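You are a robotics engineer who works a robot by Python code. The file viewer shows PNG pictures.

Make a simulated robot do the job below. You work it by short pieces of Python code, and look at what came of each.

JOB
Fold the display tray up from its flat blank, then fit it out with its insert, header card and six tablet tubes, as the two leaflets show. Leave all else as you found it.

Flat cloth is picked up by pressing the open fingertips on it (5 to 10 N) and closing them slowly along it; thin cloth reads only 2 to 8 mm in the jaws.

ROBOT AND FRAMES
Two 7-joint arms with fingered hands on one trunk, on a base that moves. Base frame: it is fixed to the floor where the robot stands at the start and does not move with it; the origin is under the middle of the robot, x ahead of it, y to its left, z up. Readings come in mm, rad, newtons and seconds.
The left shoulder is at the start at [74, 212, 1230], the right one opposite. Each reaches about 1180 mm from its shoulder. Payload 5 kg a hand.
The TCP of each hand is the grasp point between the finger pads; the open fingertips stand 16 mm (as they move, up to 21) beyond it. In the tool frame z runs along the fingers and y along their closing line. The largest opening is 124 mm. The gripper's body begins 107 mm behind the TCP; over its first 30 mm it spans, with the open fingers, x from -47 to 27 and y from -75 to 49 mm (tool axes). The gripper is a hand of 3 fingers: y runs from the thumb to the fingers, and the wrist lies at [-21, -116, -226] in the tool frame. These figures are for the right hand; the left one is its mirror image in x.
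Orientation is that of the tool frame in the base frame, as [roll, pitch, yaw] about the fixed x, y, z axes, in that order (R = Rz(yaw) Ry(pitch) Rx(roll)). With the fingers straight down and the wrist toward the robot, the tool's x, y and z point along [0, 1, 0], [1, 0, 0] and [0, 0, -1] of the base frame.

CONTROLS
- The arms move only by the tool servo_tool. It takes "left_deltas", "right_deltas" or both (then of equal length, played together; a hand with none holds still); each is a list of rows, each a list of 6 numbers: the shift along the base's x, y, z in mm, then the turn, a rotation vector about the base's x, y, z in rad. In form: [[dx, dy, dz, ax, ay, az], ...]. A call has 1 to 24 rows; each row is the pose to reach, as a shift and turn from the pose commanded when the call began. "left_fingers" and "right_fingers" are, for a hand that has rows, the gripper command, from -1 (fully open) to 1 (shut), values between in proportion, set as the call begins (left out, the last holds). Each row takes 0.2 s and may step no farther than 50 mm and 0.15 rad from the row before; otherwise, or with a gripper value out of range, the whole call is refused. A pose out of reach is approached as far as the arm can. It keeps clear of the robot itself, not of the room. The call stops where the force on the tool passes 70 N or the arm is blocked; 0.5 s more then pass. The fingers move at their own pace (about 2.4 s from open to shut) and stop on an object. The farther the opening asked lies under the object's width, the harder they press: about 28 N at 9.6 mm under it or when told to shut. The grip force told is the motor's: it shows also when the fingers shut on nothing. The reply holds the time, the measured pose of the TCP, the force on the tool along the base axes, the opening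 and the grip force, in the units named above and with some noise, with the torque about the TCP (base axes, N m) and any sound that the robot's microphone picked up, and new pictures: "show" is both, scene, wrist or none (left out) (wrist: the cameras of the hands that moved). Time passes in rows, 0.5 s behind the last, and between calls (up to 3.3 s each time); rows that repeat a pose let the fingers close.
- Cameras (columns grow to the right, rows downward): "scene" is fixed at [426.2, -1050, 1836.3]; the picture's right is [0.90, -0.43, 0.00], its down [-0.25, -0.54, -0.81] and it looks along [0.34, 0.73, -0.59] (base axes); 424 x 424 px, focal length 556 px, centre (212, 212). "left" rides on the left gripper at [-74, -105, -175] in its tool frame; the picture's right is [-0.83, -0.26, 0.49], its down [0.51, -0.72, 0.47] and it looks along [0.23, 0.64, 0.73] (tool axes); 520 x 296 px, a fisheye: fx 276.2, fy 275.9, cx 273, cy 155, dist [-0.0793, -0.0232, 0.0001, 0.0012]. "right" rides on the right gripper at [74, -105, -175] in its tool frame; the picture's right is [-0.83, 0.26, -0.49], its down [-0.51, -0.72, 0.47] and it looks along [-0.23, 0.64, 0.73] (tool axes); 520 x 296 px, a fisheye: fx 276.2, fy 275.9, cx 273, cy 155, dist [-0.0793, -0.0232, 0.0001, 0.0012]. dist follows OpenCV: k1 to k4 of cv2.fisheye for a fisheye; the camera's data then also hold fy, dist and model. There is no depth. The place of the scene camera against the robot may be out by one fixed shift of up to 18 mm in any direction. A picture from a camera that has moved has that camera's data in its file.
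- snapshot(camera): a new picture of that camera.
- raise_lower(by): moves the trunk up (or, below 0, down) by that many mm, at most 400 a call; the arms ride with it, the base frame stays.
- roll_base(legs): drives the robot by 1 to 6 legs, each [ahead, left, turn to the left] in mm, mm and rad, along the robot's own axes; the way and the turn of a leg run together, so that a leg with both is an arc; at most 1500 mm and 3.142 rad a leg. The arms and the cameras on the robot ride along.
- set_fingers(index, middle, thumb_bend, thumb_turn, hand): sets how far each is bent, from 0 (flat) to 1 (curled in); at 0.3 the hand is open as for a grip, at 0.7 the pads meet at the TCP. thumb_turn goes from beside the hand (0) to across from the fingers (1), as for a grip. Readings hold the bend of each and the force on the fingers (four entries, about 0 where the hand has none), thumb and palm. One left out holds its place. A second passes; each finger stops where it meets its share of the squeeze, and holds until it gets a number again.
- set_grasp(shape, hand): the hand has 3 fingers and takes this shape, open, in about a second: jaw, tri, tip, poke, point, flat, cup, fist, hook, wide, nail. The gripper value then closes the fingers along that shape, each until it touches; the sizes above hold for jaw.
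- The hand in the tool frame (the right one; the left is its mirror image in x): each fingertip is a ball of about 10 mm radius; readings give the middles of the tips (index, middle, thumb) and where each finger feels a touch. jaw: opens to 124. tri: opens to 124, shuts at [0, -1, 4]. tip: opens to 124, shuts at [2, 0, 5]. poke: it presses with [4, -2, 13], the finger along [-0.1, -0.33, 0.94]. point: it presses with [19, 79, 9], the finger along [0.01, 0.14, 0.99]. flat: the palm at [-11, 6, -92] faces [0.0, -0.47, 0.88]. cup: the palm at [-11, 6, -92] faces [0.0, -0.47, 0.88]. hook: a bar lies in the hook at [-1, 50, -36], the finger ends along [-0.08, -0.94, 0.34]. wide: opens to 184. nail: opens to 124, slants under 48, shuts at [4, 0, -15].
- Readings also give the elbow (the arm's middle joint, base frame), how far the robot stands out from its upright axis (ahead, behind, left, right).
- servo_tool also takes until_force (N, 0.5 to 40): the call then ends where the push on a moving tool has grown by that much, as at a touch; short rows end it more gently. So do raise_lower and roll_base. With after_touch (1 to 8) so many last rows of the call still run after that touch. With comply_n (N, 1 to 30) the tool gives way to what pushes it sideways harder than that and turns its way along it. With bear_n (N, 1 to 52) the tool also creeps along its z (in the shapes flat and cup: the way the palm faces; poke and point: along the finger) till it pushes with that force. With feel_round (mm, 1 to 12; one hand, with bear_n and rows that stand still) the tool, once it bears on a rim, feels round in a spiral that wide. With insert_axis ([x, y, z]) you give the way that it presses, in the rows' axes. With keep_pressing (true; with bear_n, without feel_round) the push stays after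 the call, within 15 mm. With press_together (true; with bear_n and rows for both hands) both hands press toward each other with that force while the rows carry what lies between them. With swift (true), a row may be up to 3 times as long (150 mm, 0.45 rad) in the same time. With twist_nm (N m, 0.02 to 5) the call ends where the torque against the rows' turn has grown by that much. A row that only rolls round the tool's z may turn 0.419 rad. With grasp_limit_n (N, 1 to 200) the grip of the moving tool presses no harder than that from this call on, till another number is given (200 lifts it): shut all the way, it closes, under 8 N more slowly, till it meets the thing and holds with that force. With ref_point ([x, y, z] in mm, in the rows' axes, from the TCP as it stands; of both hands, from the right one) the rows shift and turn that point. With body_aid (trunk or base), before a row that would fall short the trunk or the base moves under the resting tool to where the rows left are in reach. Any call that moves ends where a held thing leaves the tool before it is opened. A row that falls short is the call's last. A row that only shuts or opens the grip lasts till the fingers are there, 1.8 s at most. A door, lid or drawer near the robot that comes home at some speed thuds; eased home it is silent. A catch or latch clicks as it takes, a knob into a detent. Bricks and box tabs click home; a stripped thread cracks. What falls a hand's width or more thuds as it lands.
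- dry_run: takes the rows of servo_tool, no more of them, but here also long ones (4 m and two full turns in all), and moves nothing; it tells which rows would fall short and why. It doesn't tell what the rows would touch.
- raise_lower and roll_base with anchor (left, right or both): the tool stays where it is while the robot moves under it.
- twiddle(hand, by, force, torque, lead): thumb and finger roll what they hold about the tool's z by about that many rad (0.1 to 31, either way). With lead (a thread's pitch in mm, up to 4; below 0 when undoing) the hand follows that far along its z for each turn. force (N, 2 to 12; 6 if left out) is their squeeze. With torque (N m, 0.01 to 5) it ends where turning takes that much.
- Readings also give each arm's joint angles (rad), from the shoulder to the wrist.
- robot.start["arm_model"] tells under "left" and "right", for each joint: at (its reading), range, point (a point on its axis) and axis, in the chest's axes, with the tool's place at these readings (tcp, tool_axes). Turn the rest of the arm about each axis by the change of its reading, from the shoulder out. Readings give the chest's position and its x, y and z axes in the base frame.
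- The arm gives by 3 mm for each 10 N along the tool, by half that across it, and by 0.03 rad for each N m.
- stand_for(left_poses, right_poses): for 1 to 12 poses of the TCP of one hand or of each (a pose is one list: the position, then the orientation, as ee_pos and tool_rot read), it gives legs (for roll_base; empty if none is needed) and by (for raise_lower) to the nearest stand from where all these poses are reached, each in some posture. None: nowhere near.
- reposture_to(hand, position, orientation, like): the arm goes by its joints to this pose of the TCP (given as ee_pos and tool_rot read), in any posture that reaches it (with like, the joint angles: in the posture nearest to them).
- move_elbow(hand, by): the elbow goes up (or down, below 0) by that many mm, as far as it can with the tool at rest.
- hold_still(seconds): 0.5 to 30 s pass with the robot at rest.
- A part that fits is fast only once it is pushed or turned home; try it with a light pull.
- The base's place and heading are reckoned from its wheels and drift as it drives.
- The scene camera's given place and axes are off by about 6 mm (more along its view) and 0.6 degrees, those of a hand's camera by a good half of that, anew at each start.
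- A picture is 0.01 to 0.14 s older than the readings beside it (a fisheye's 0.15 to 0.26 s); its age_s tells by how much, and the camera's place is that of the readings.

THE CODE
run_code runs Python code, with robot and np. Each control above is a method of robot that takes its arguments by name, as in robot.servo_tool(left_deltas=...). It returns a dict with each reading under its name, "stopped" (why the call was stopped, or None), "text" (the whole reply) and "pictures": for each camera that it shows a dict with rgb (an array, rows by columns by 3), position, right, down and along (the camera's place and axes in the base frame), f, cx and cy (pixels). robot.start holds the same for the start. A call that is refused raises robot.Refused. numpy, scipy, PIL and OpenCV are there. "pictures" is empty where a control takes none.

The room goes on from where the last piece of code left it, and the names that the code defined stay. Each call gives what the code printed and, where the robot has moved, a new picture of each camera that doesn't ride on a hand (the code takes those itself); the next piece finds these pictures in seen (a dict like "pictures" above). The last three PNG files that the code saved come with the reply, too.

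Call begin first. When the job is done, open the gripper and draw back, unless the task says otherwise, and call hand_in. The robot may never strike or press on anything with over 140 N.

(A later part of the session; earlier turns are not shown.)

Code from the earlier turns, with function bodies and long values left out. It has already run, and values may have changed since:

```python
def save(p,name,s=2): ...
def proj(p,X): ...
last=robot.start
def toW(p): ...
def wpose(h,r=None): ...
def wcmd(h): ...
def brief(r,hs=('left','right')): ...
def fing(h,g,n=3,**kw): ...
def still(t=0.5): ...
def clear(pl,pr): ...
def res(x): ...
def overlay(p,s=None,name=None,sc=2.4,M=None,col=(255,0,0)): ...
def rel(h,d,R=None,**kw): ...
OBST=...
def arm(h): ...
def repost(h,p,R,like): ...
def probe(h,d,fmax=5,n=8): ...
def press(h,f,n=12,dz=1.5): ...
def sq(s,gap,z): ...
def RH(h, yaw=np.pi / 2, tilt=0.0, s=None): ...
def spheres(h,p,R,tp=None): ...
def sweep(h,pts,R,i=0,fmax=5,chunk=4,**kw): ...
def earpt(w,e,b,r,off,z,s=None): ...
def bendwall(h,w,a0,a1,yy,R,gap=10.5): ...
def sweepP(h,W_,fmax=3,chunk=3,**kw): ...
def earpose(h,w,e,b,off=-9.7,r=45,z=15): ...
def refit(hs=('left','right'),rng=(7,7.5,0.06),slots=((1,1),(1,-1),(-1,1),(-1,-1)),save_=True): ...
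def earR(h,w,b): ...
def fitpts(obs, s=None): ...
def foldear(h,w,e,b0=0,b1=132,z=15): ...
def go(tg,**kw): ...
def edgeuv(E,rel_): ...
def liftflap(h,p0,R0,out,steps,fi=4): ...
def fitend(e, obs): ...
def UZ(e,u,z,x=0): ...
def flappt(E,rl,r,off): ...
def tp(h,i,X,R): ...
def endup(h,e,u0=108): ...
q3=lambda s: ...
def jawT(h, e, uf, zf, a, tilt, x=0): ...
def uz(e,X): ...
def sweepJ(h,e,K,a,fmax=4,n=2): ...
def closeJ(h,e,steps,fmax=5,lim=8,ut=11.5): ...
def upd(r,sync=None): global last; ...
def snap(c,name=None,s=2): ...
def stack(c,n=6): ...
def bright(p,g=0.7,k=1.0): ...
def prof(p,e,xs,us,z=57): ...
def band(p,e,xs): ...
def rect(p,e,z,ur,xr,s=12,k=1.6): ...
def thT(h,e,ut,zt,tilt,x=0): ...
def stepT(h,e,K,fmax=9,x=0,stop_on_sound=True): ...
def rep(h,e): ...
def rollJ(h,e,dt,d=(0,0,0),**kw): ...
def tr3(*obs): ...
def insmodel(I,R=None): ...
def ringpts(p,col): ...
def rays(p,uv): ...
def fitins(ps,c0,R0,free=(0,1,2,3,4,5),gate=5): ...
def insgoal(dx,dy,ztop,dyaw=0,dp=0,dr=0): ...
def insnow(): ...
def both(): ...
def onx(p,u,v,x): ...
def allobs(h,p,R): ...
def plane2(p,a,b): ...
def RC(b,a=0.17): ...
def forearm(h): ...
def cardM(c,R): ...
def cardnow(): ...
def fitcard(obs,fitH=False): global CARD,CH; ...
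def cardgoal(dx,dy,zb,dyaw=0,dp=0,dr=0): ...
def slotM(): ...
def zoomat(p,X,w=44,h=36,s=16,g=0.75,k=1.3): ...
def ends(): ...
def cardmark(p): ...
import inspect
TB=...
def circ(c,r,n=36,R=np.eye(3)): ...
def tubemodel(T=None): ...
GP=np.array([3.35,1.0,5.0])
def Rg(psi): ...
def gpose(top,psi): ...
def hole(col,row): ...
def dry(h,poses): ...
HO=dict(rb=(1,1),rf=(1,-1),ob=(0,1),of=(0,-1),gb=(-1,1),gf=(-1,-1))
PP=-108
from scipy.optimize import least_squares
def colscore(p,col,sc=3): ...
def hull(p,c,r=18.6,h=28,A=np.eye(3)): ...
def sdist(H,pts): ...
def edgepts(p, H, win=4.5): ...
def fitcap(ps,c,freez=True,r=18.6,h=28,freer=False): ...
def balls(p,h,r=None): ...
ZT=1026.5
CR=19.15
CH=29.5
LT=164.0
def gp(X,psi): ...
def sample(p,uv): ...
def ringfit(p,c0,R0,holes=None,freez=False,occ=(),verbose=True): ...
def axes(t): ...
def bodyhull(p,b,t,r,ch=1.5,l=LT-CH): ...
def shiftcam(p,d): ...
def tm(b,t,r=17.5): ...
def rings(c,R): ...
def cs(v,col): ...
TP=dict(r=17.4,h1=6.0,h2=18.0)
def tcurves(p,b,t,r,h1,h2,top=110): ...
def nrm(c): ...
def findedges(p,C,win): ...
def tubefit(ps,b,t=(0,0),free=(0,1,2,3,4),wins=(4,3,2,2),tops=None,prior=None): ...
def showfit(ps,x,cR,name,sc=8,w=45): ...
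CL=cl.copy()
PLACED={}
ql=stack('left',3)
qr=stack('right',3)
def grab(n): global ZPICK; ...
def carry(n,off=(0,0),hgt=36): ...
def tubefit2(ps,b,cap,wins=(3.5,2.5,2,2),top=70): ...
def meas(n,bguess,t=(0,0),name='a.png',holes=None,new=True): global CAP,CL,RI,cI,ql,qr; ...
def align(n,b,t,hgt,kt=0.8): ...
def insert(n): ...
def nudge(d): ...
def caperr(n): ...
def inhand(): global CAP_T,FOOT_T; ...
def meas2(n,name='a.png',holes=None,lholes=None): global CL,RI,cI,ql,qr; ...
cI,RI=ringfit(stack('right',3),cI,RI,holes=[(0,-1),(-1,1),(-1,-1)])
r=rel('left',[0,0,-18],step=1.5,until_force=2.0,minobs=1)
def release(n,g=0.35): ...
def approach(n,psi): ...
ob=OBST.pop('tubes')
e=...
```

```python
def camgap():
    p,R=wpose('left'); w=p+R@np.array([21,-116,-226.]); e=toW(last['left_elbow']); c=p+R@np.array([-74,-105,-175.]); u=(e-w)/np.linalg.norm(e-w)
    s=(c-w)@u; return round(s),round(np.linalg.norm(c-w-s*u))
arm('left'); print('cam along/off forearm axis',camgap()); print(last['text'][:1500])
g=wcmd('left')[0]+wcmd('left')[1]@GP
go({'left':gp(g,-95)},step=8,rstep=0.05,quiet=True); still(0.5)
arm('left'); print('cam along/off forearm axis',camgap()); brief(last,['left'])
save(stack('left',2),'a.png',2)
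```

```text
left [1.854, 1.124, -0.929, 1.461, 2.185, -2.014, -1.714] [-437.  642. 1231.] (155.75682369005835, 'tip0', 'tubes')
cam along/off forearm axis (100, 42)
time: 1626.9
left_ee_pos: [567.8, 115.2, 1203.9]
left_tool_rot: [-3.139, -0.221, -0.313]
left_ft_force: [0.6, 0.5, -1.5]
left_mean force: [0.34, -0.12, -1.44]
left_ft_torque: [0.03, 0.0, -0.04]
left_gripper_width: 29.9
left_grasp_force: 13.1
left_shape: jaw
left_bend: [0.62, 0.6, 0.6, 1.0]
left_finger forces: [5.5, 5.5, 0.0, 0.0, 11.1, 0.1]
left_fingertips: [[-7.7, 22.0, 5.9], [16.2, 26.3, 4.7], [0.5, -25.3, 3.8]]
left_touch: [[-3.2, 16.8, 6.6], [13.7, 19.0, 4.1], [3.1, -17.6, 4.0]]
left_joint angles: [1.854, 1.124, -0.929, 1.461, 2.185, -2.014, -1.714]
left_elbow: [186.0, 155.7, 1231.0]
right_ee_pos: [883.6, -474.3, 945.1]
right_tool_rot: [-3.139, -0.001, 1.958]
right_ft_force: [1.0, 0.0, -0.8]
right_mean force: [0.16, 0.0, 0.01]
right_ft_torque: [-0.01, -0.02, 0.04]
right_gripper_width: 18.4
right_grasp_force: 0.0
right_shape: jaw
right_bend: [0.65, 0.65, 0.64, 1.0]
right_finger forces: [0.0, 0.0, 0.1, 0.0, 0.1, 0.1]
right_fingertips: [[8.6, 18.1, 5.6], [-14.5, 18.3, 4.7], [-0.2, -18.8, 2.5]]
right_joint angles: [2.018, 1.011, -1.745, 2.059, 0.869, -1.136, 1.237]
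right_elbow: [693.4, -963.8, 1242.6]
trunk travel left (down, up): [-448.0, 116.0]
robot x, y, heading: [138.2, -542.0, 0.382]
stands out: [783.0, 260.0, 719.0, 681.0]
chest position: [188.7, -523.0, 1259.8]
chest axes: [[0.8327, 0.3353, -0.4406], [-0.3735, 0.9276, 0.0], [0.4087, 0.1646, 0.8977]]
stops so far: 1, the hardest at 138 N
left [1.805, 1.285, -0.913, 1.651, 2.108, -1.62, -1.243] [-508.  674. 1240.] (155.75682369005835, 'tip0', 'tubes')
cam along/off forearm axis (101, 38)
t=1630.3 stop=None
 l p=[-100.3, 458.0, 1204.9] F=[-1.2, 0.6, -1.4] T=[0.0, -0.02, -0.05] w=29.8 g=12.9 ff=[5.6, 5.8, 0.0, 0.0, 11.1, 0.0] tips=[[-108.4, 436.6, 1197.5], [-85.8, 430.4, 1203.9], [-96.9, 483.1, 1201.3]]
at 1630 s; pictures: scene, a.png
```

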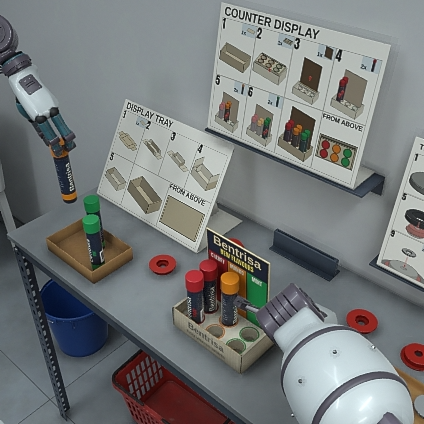

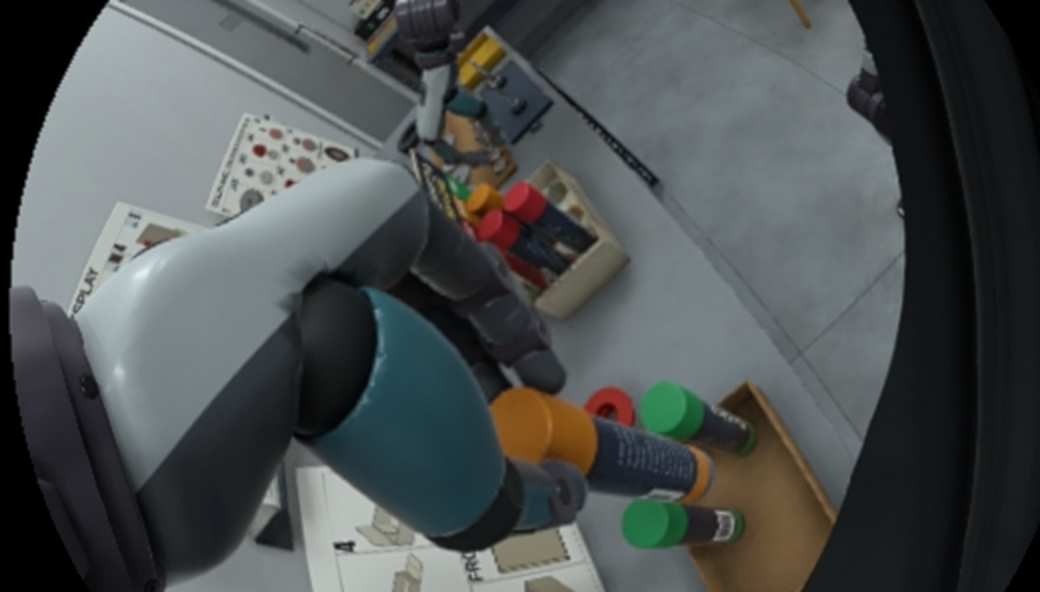

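```python
g=wcmd('left')[0]+wcmd('left')[1]@GP
go({'left':gp(g,-55)},step=8,rstep=0.06,quiet=True); inhand(); print(camgap())
h=hole(0,-1)
go({'left':gp([-70,250,1203],-70)},step=16,rstep=0.07,quiet=True); print(camgap())
go({'left':gp([h[0]-9,h[1]-6,1198],-90)},step=16,rstep=0.07,quiet=True); print(camgap())
r=go({'left':gp([h[0]-9,h[1]-5,1150],-115)},step=5,rstep=0.05,until_force=2,quiet=True); print(camgap(),r['stopped'])
if not r['stopped']: r=go({'left':gp([h[0]-7,h[1]-2,h[2]+38+LT-9.5-6],-115)},step=5,until_force=1.5,minobs=3)
print(camgap(),clear(wcmd('left'),wcmd('right')))
b,t,e=meas2('of')
```

```text
inhand cap-grip [ 0.7 -0.4 10.6] 0.89 foot-cap [   5.4    5.1 -159.5] inliers 57
(59, 91)
(53, 95)
(51, 95)
(85, 67) None
t=1646.0 stop=None
 l p=[-74.6, 6.1, 1086.1] F=[-0.0, -0.1, -0.7] T=[-0.02, -0.01, 0.01] w=31.3 g=12.9 ff=[6.9, 6.6, 0.0, 0.1, 11.6, 0.0] tips=[[-89.5, -11.3, 1078.7], [-71.9, -24.3, 1085.6], [-63.9, 30.0, 1083.2]]
(83, 70) (np.float64(56.3049212845319), 'mid1', 'cam')
  rings n 100 med 0.16 [-40.     5.45 894.44] yaw -0.0064
  rings n 27 med 0.11 [-37.28  10.38 893.  ] yaw -0.0041
  need left [  4.2   9.5 -40.3] need right [  3.8   8.6 -40.2] inl 94 tilt [-0.045  0.009]
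  need [  4.2   9.  -40.2]
at 1646 s; pictures: scene, b.png, a.png
```

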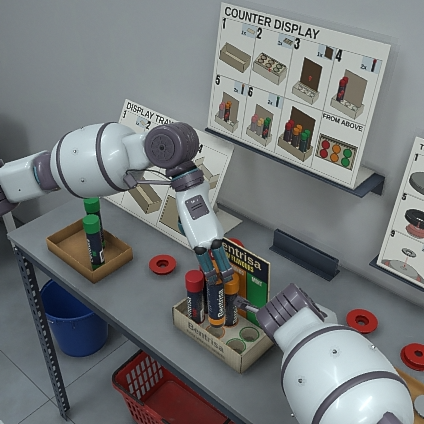

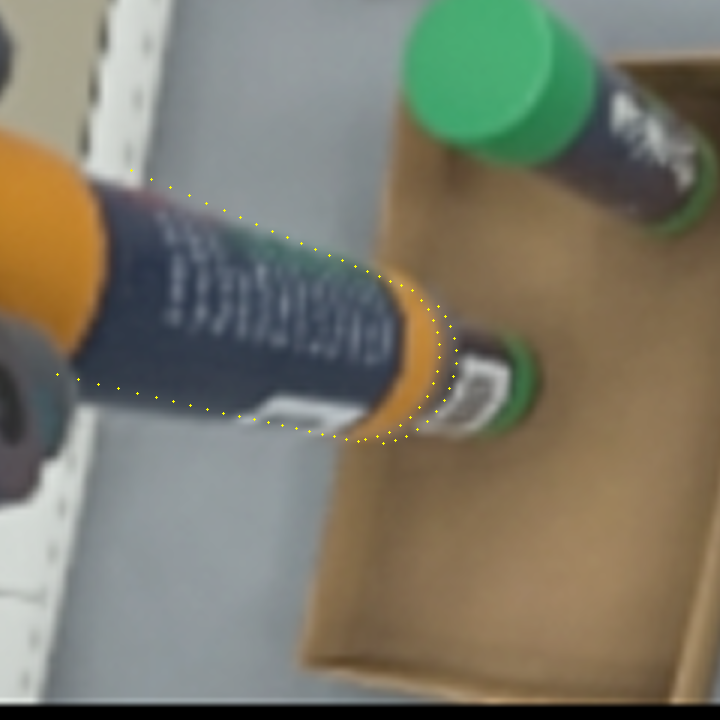

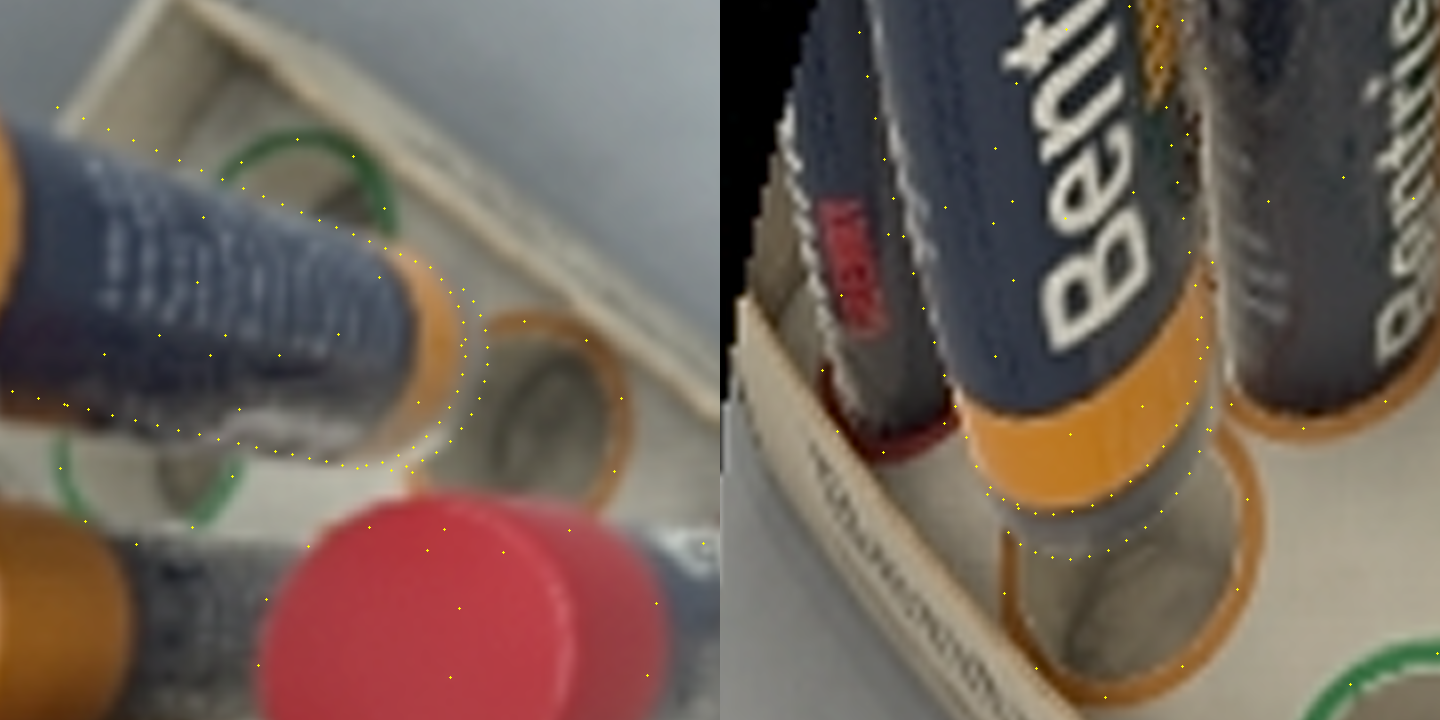

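```python
def heldcap(q):
    p,R=wpose('left'); g=p+R@GP; hz=ZT-(ZPICK+(Rg(0)@GP)[2])-1.0; best=None
    for dx in (-2,1,4):
        for dy in (-8,-5,-2):
            s=R@np.array([dx,dy,0.]); c,m=fitcap([q],g+[s[0],s[1],hz],freez=False,r=CR,h=CH)
            H=hull(q,c[:3],CR,CH); sc=(np.abs(sdist(H,edgepts(q,H,2)))<0.5).sum()
            if best is None or sc>best[0]: best=(sc,c[:3],m)
    print('cap-grip',(best[1]-g).round(1),'inl',best[0],best[2]); return best[1]
src=inspect.getsource(inhand).replace("c,m=fitcap([q],g+[0,0,hz],freez=False,r=CR,h=CH); cap=c[:3]","cap=heldcap(q); m=0")
exec(src)
cap=heldcap(ql); p,R=wpose('left'); CAP_T=R.T@(cap-p)
b,t,e=meas2('of')
```

```text
cap-grip [ 4.4  2.5 10.7] inl 56 0.22
  rings n 101 med 0.14 [-40.1    5.52 894.44] yaw -0.0062
  rings n 29 med 0.12 [-37.48  10.36 893.  ] yaw -0.0025
  need left [  4.    9.4 -40.3] need right [  4.9   9.5 -40.2] inl 91 tilt [-0.018  0.03 ]
  need [  4.5   9.1 -40.2]
at 1647 s; pictures: scene, a.png
```

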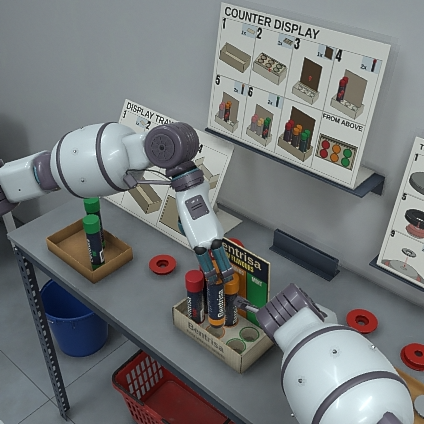

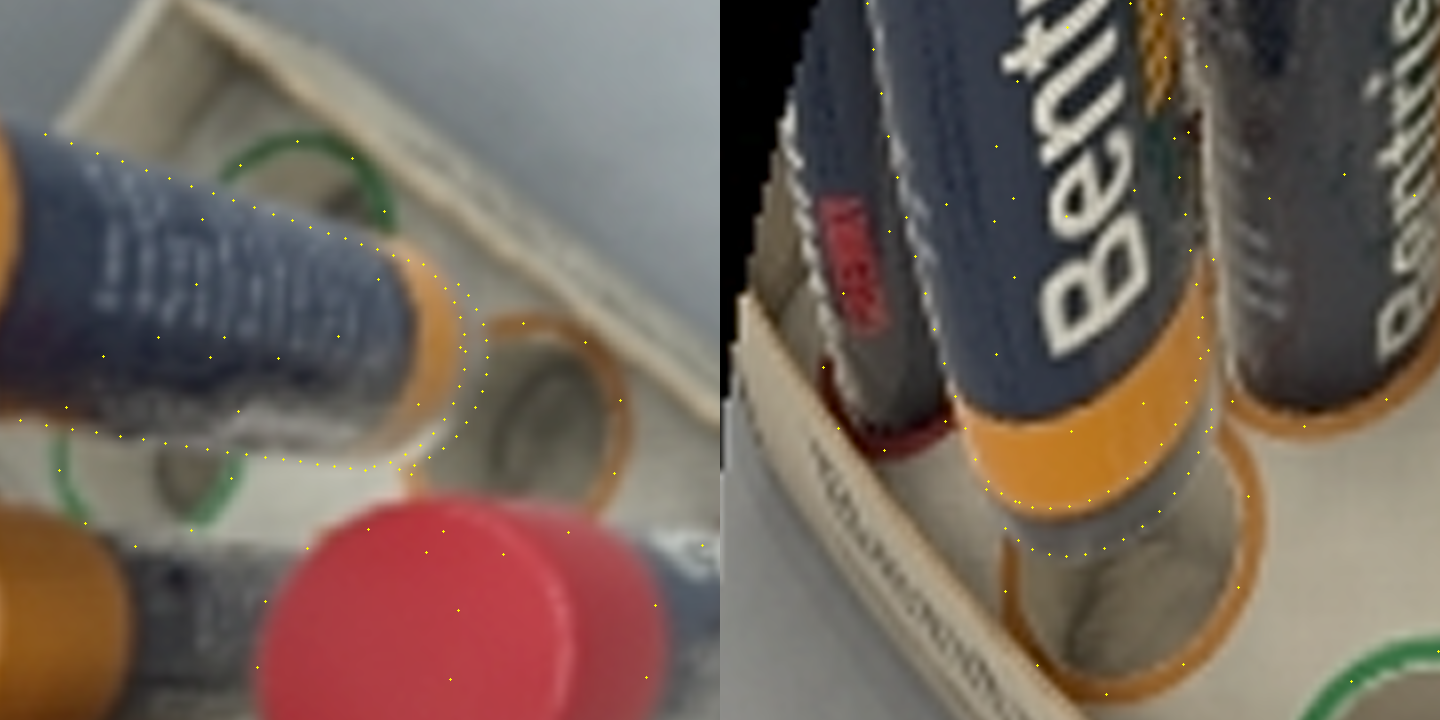

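```python
b,t=align('of',b+[0,0.8,0],t,14,kt=0.65)
b,t,e=meas2('of'); brief(last,['left']); print(camgap(),clear((wcmd('left')[0]-[0,0,42],wcmd('left')[1]),wcmd('right')))
```

```text
rings n 93 med 0.14 [-40.04   5.47 894.44] yaw -0.0058
  rings n 28 med 0.06 [-38.55   8.93 893.  ] yaw -0.0115
  need left [ -4.7   0.3 -14.6] need right [ -3.1   1.7 -14.6] inl 85 tilt [-0.012  0.013]
  need [ -4.1   0.6 -14.6]
t=1649.8 stop=None
 l p=[-66.3, 11.3, 1060.8] F=[0.7, 0.8, -1.2] T=[-0.0, -0.01, 0.02] w=30.1 g=13.2 ff=[6.3, 6.0, 0.1, 0.0, 11.1, 0.0] tips=[[-81.3, -5.8, 1053.2], [-63.0, -19.2, 1059.0], [-54.5, 35.3, 1056.4]]
(83, 70) (np.float64(61.55257831930109), 'mcp2', 'cam')
at 1650 s; pictures: scene, a.png
```

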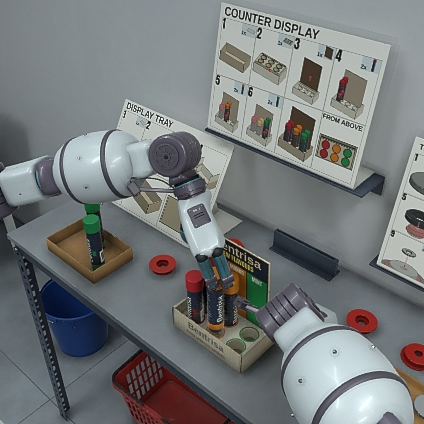

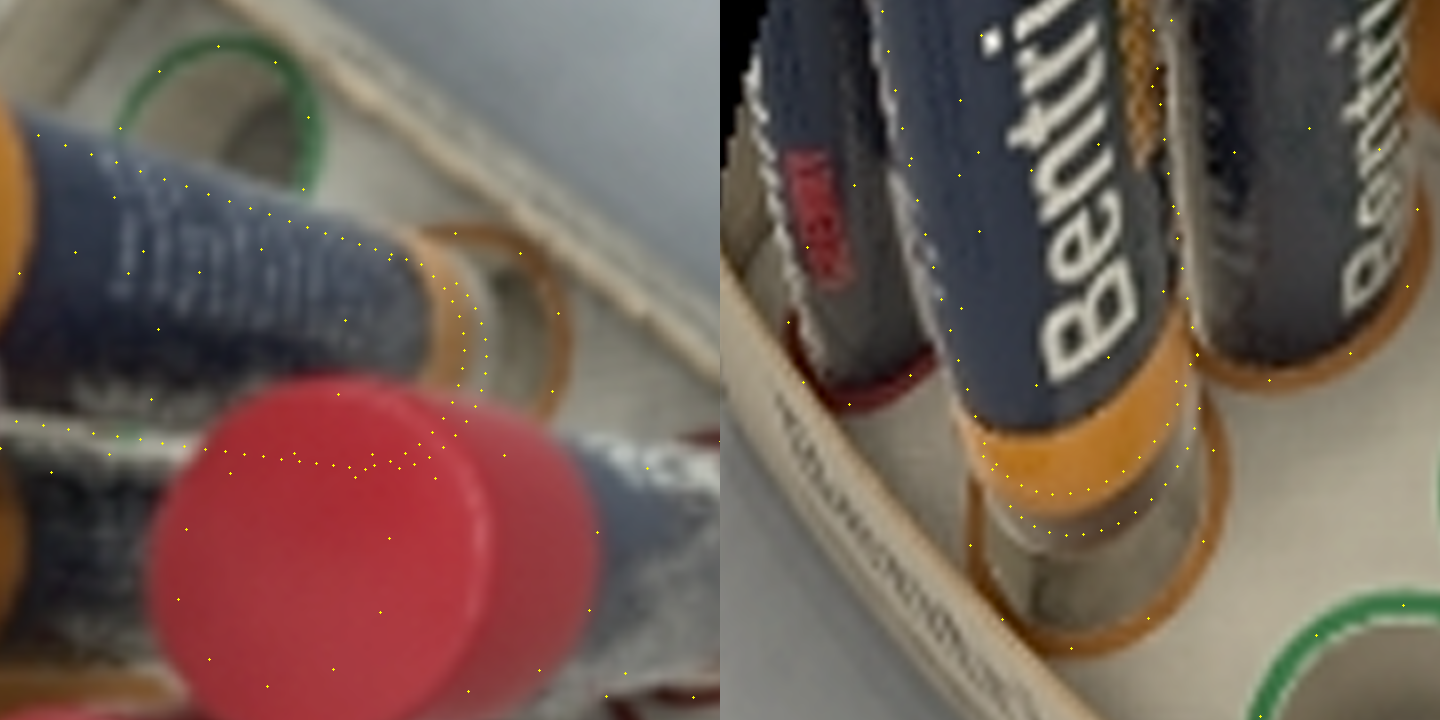

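```python
save(ql,'b.png',2)
p,R=wpose('left'); print('foot px model',proj(ql,p+R@FOOT_T)*2,'cap',proj(ql,p+R@CAP_T)*2)
cap=heldcap(ql); print('cap px',proj(ql,cap)*2)
QL=shiftcam(ql,cI-CL)
for g0 in ([-3,-1,0],[-2,-3,0],[-3.5,0,-1]):
    x=tubefit2([QL,qr],b+g0,cap+cI-CL,wins=(2,1.75,1.5)); print((hole(0,-1)-x[:3]).round(1),(x[3:5]/100).round(3))
showfit([QL,qr],x,(cI,RI),'a.png')
```

```text
foot px model [685.35447679 481.09159824] cap [505.18565261 436.19071961]
cap-grip [ 2.   3.1 10.6] inl 53 0.25
cap px [509.70831711 432.28439718]
  tube [-61.26   4.54 908.4 ] n 236 med 0.5
[ -1.3   1.1 -13.9] [-0.007  0.023]
  tube [-62.17   1.17 912.79] n 246 med 0.65
[ -0.4   4.4 -18.3] [-0.001  0.046]
  tube [-61.27   4.54 908.4 ] n 236 med 0.46
[ -1.3   1.1 -13.9] [-0.007  0.023]
at 1650 s; pictures: b.png, a.png
```

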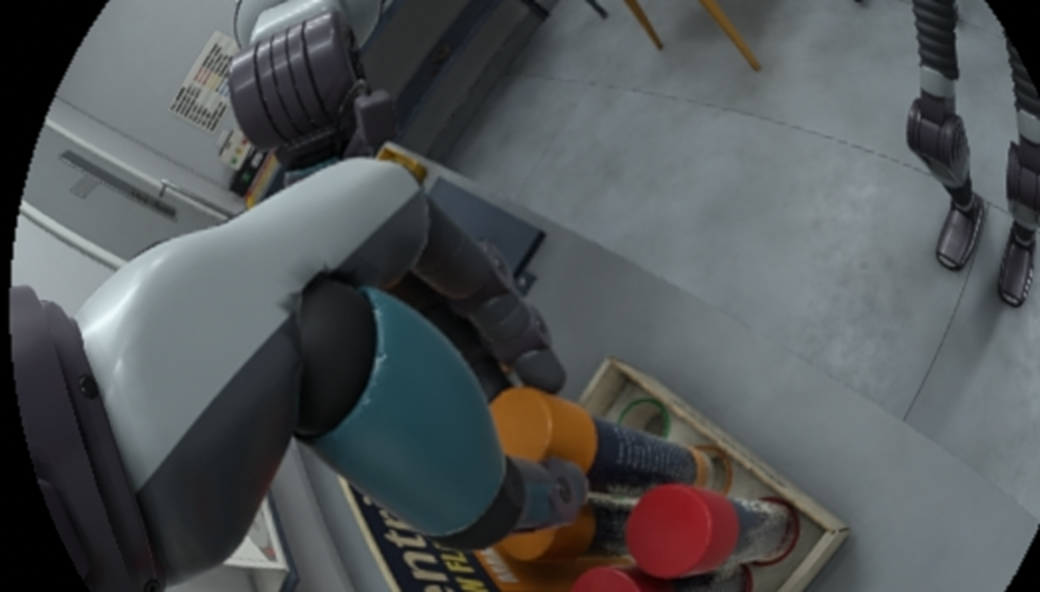

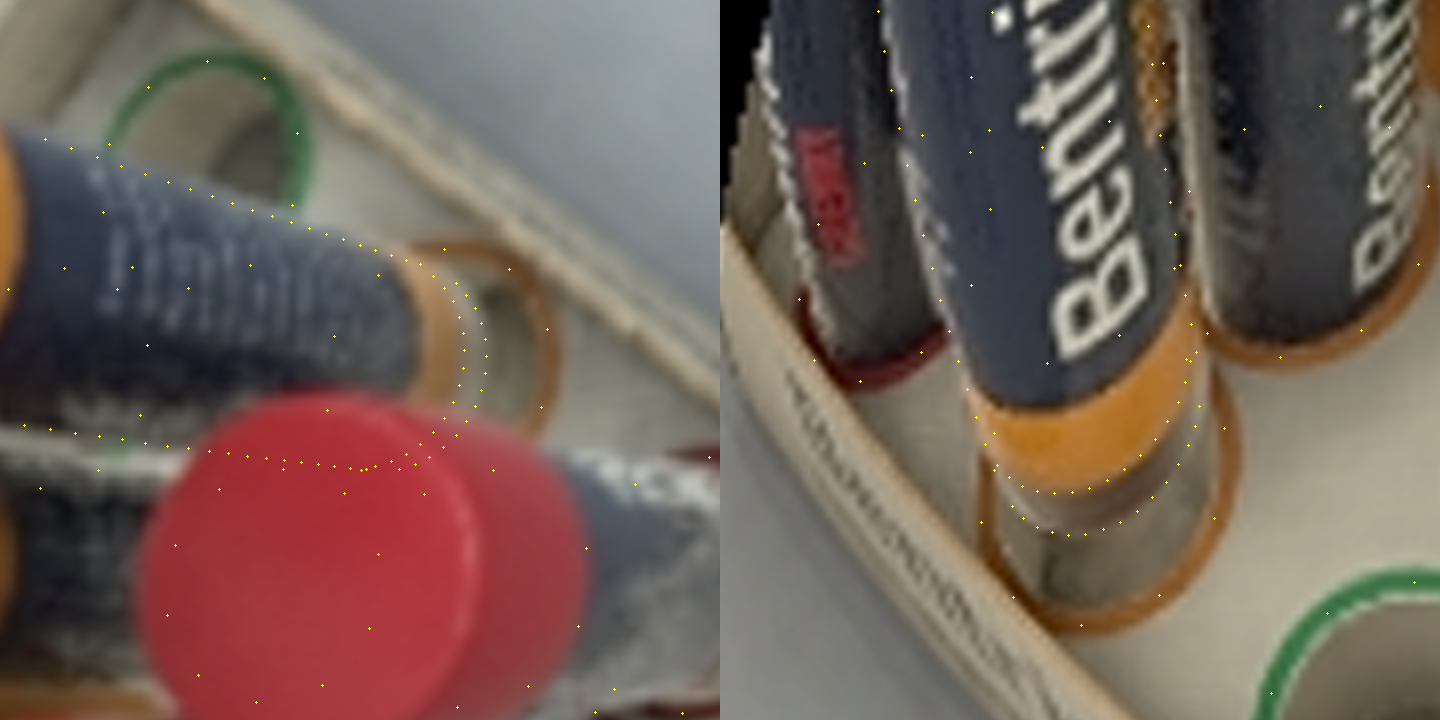

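```python
def camR(q): return np.c_[q['right'],q['down'],q['along']]
def tocam(q,X): return camR(q).T@(X-np.array(q['position']))
def fromcam(q,X): return np.array(q['position'])+camR(q)@X
FOOT_C=tocam(QL,x[:3]); CAP_C=tocam(ql,cap)
def meas3(n,name='a.png'):
    global cI,RI,CL,ql,qr
    still(0.5); ql=stack('left',4); qr=stack('right',4)
    fl=fromcam(ql,FOOT_C); cp=fromcam(ql,CAP_C); t=(cp-fl)[:2]/159.5; d=CL-cI
    cr,Rr=ringfit(qr,cI,RI,occ=[bodyhull(qr,fl-d-[0,0,4],t,19)]+[bodyhull(qr,b,(0,0),17,l=LT-32) for b in PLACED.values()])
    try: cl,Rl=ringfit(ql,CL,Rr,occ=[bodyhull(ql,fl-[0,0,4],t,19)]+[bodyhull(ql,b+d,(0,0),19.5,l=LT-32) for b in PLACED.values()])
    except Exception as ex: print('no left rings'); cl=cr+d
    cI,RI,CL=cr,Rr,cl; QL=shiftcam(ql,cr-cl); h=hole(*HO[n]); print('  need left',(h-(fl+cr-cl)).round(1),'zf',round(wpose('left')[0][2]-ZPICK+867.3,1))
    x=tubefit2([QL,qr],fl+cr-cl,cp+cr-cl,wins=(2.25,1.75,1.5)); showfit([QL,qr],x,(cr,Rr),name)
    print('  need',(h-x[:3]).round(1),'tilt',(x[3:5]/100).round(3)); return x[:3],x[3:5]/100,h-x[:3]
rel('left',[-1.1,1.0,-4],step=1.5,until_force=1.5,quiet=True,minobs=1)
b,t,e=meas3('of')
```

```text
rings n 78 med 0.1 [-39.88   5.58 894.44] yaw -0.0095
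  rings n 16 med 0.06 [-39.     9.82 893.  ] yaw -0.0093
  need left [-0.2  0.9 -9. ] zf 903.6
  tube [-62.44   4.87 903.63] n 238 med 0.28
  need [ 0.   0.9 -9.1] tilt [-0.007  0.022]
at 1651 s; pictures: scene, a.png
```

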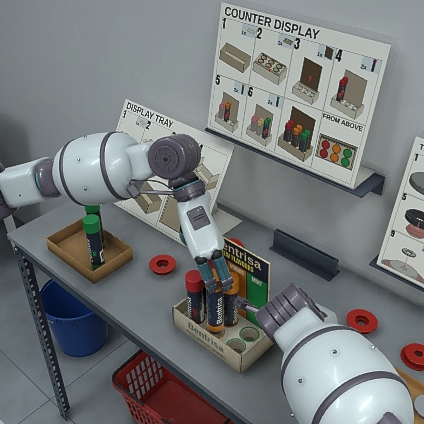

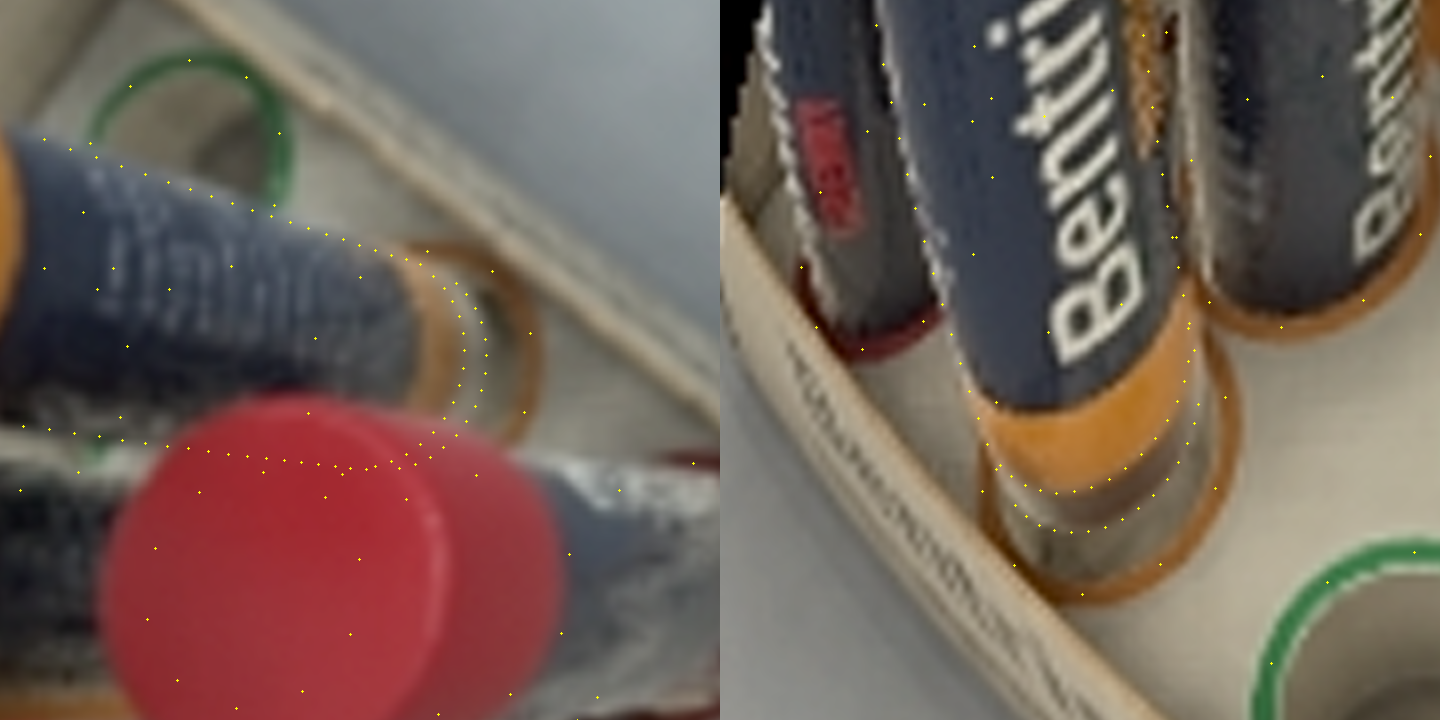

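```python
r=rel('left',[0,0,-18],step=1.5,until_force=2.0,minobs=1)
if not r['stopped']: sh=insert('of')
save(stack('left',3),'a.png',2)
ringfit(stack('right',3),cI,RI,holes=[(-1,1),(-1,-1)])
```

```text
t=1654.1 stop=None
 l p=[-67.7, 13.5, 1036.5] F=[-0.4, -0.6, -0.8] T=[0.02, 0.02, 0.04] w=30.1 g=12.4 ff=[6.1, 6.8, 0.0, 0.0, 11.8, 0.1] tips=[[-83.4, -3.8, 1031.2], [-64.1, -18.2, 1034.7], [-54.9, 36.6, 1034.0]]
  [msg] 1657.7 stopped in row 16 (left hand): the force on the tool changed by as much as was asked; the commanded pose now lies on the row's line, as far along as the tool got
  >> stopped in row 16 (left hand): the force on the tool changed by as much as was asked; the commanded pose now lies on the row's line, as far along as the tool got
t=1658.7 stop=None
 l p=[-69.4, 11.8, 1018.8] F=[0.1, -1.0, -0.7] T=[-0.01, -0.01, 0.03] w=29.4 g=13.3 ff=[6.3, 6.2, 0.0, 0.1, 11.5, 0.0] tips=[[-84.7, -4.9, 1011.8], [-65.9, -19.9, 1017.0], [-58.0, 35.7, 1014.9]]
depth short by 1.2
  rings n 78 med 0.09 [-39.81   5.66 894.44] yaw -0.0091
at 1659 s; pictures: scene, c.png, a.png
```

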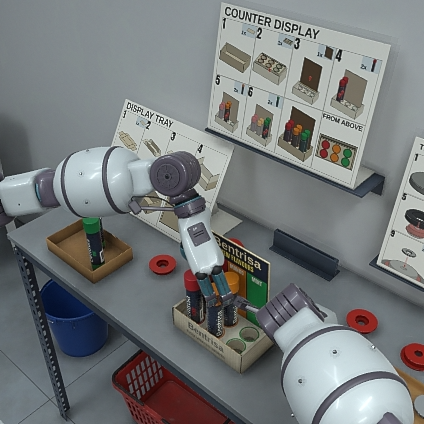

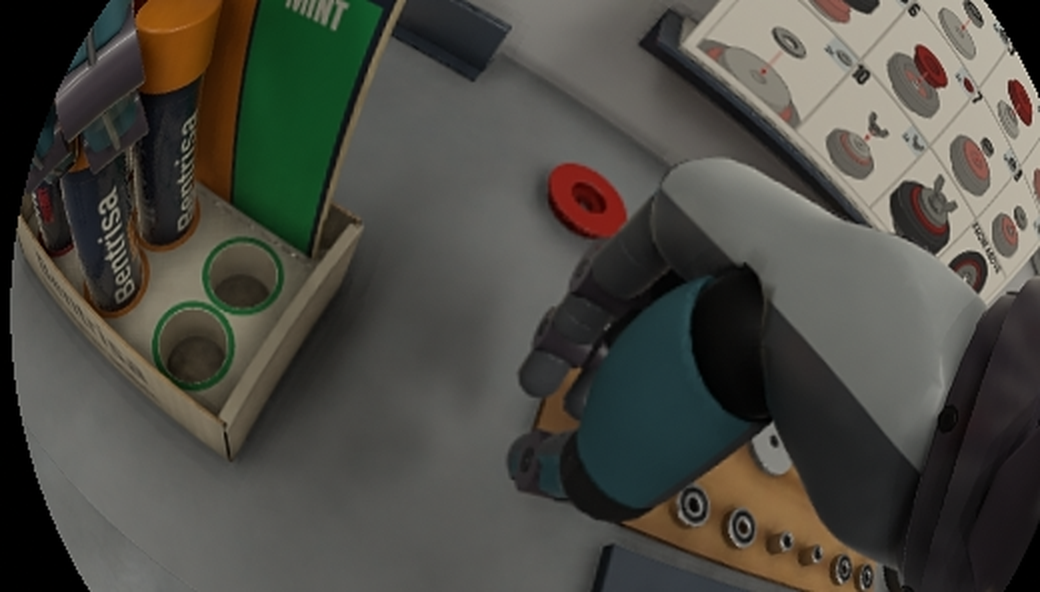

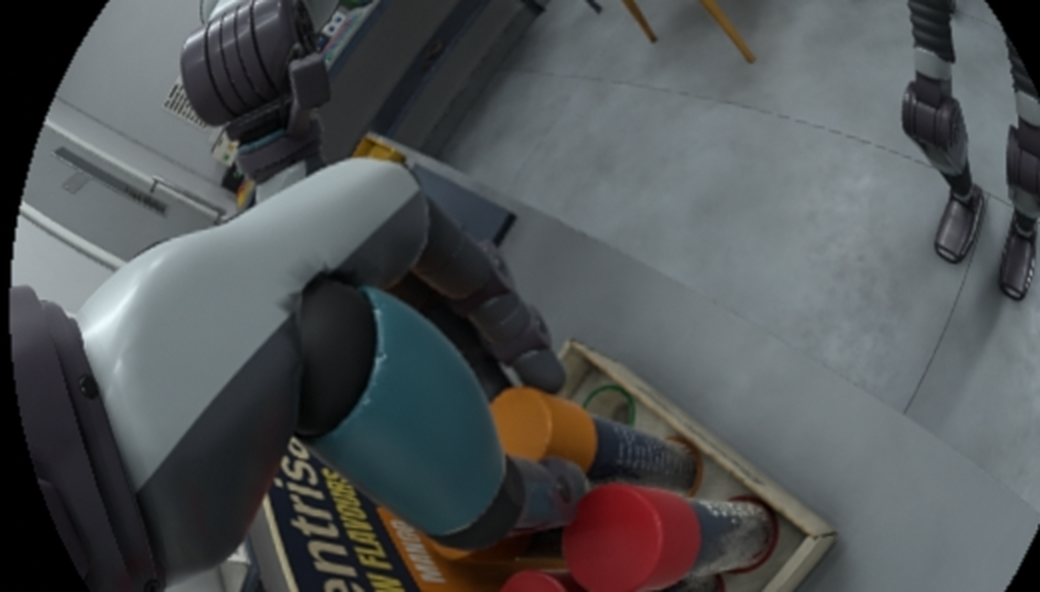

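```python
src=inspect.getsource(approach).replace("gp([-60,250,1150],PP)","gp([-60,250,1150],-70)"); exec(src)
if release('of'):
    rel('right',[10,-45,0],step=8,quiet=True)
    approach('gb',-55); print(camgap())
```

```text
t=1661.4 stop=None
 l p=[-69.4, 11.8, 1018.8] F=[-0.1, 0.3, -0.3] T=[0.01, 0.01, 0.0] w=38.9 g=0.0 ff=[0.0, 0.2, 0.0, 0.0, 0.1, 0.1] tips=[[-87.9, -10.7, 1012.2], [-67.1, -21.3, 1016.8], [-55.3, 39.7, 1015.6]]
cap [ -37.76  455.08 1026.5 ] 0.47 grip [ -37.2  456.1 1050.3] err [-0.5 -1.   0. ] tool [-1.   0.5 -0.2]
t=1677.2 stop=None
 l p=[-41.4, 454.4, 1054.5] F=[-0.7, -0.4, -0.1] T=[0.01, -0.02, 0.01] w=48.0 g=0.0 ff=[0.0, 0.0, 0.0, 0.1, 0.1, 0.0] tips=[[-27.9, 423.2, 1047.7], [-8.1, 436.4, 1053.3], [-61.9, 484.0, 1050.4]]
left [1.618, 1.358, -1.044, 1.822, 1.688, -1.058, -0.625] [-538.  685. 1218.] (182.71370024434475, 'tip1', 'tent2')
(47, 98)
at 1677 s; pictures: scene, b.png, c.png, a.png
```

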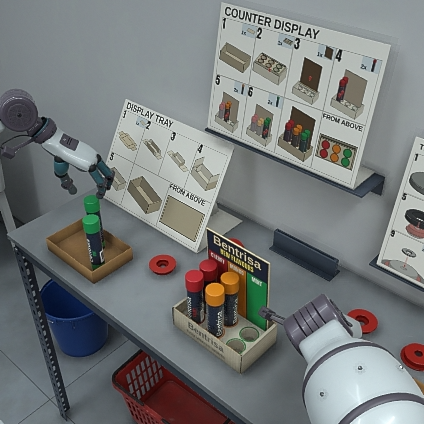

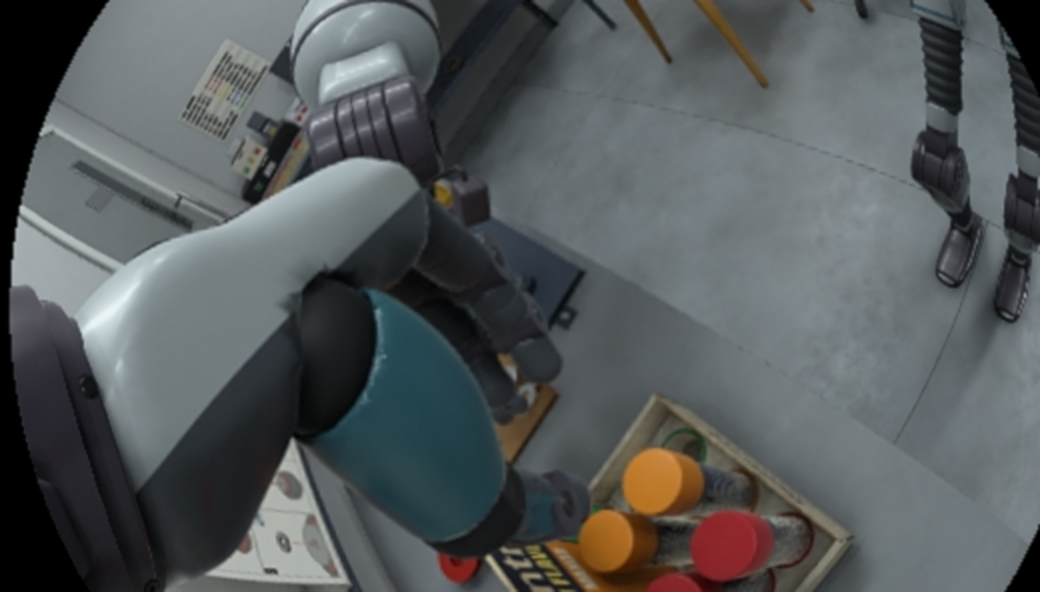

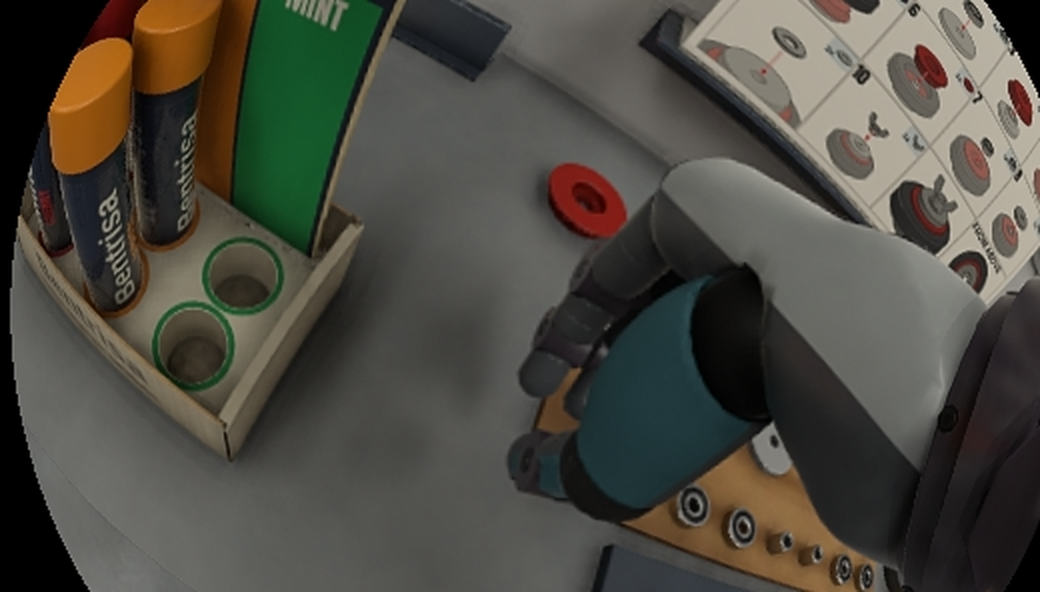

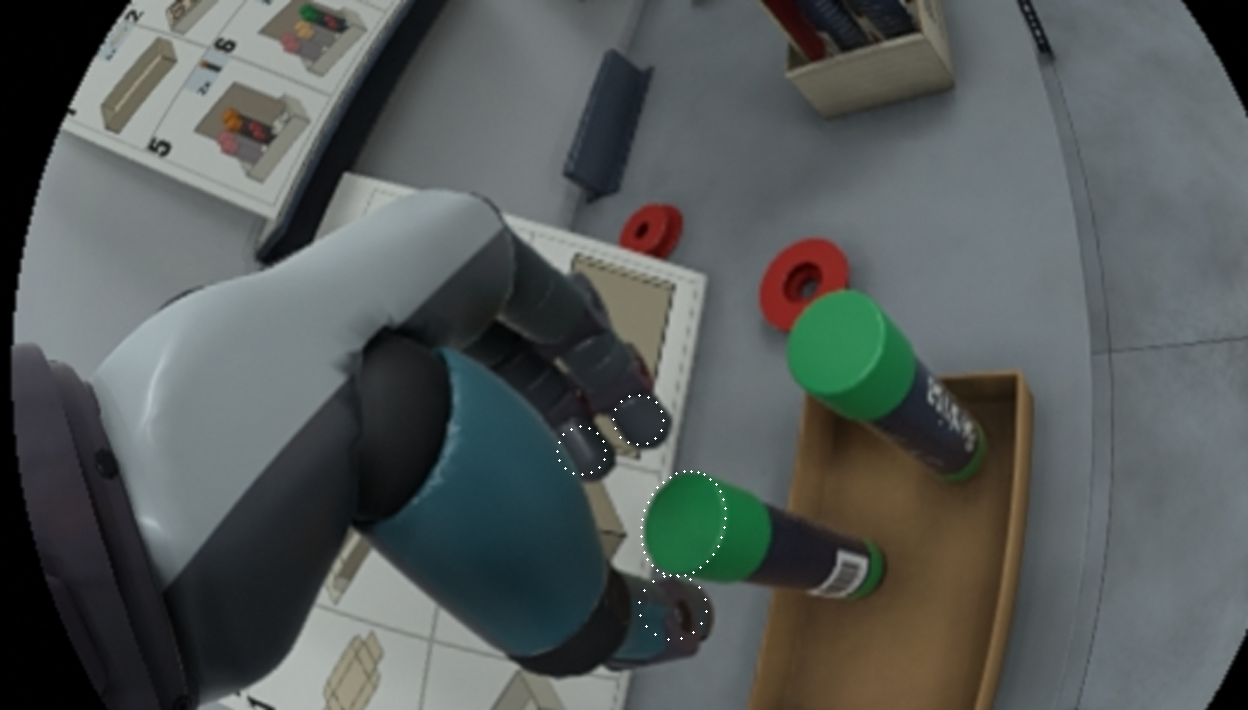

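```python
def inhand():
    global FOOT_C,CAP_C
    still(0.5); q=stack('left',5); cap=heldcap(q); best=None
    for dx in (-4,0,4):
        for dy in (-4,0,4):
            b=cap+[dx,dy,-159.5]
            cv=lambda y: tcurves(q,np.r_[y,b[2]],(cap[:2]-y)/159.5,TP['r'],0,TP['h2'],top=90)
            y=b[:2].copy()
            for win in (3,2,2):
                E=findedges(q,cv(y),win)
                s=least_squares(lambda y:np.concatenate([(((c_-pt)*n).sum(1))[ok] for c_,(pt,n,ok) in zip(cv(y),E)]),y,loss='cauchy',f_scale=0.5); y=s.x
            sc=(np.abs(s.fun)<0.5).sum()
            if best is None or sc>best[0]: best=(sc,np.r_[y,b[2]])
    b=best[1]; print('foot-cap',(b-cap).round(1),'inliers',best[0])
    FOOT_C=tocam(q,b); CAP_C=tocam(q,cap)
    showfit([q],np.r_[b,(cap-b)[:2]/1.595,TP['r'],0,TP['h2']],(cI,RI),'b.png',sc=6,w=60)
ok=grab('gb'); print(ok)
if ok: inhand()
qr=stack('right',4); save(qr,'c.png',2); cI,RI=ringfit(qr,cI,RI,holes=[(-1,1),(-1,-1)])
```

```text
t=1680.0 stop=None
 l p=[-39.8, 453.0, 1016.5] F=[-0.4, -1.1, 0.1] T=[-0.02, 0.02, 0.02] w=48.0 g=0.0 ff=[0.0, 0.0, 0.0, 0.0, 0.1, 0.1] tips=[[-26.3, 421.8, 1009.7], [-6.5, 435.0, 1015.3], [-60.3, 482.6, 1012.4]]
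t=1684.7 stop=None
 l p=[-39.8, 453.0, 1016.7] F=[-0.2, -0.9, 0.1] T=[-0.04, -0.01, 0.01] w=31.6 g=13.0 ff=[5.8, 7.8, 0.0, 0.0, 12.6, 0.1] tips=[[-31.8, 428.1, 1010.5], [-12.3, 442.6, 1015.0], [-54.2, 474.8, 1013.1]]
t=1687.1 stop=None
 l p=[-40.8, 453.2, 1032.5] F=[-0.1, -0.6, -1.4] T=[-0.02, 0.04, 0.0] w=31.5 g=13.0 ff=[5.1, 7.1, 0.1, 0.0, 12.4, 0.0] tips=[[-32.8, 428.3, 1026.3], [-13.3, 442.8, 1030.8], [-56.7, 475.9, 1028.6]]
t=1691.3 stop=None
 l p=[-42.1, 450.9, 1203.8] F=[0.4, 0.1, -1.2] T=[0.04, 0.06, 0.02] w=30.4 g=13.7 ff=[5.0, 8.1, 0.0, 0.1, 12.6, 0.1] tips=[[-35.2, 428.2, 1198.3], [-14.2, 442.1, 1202.7], [-57.1, 474.2, 1199.7]]
True
cap-grip [-4.8  4.5 13. ] inl 51 0.26
foot-cap [   5.5   -1.8 -159.5] inliers 76
  rings n 78 med 0.1 [-40.68   5.59 894.44] yaw -0.0066
at 1692 s; pictures: scene, a.png, b.png, c.png
```

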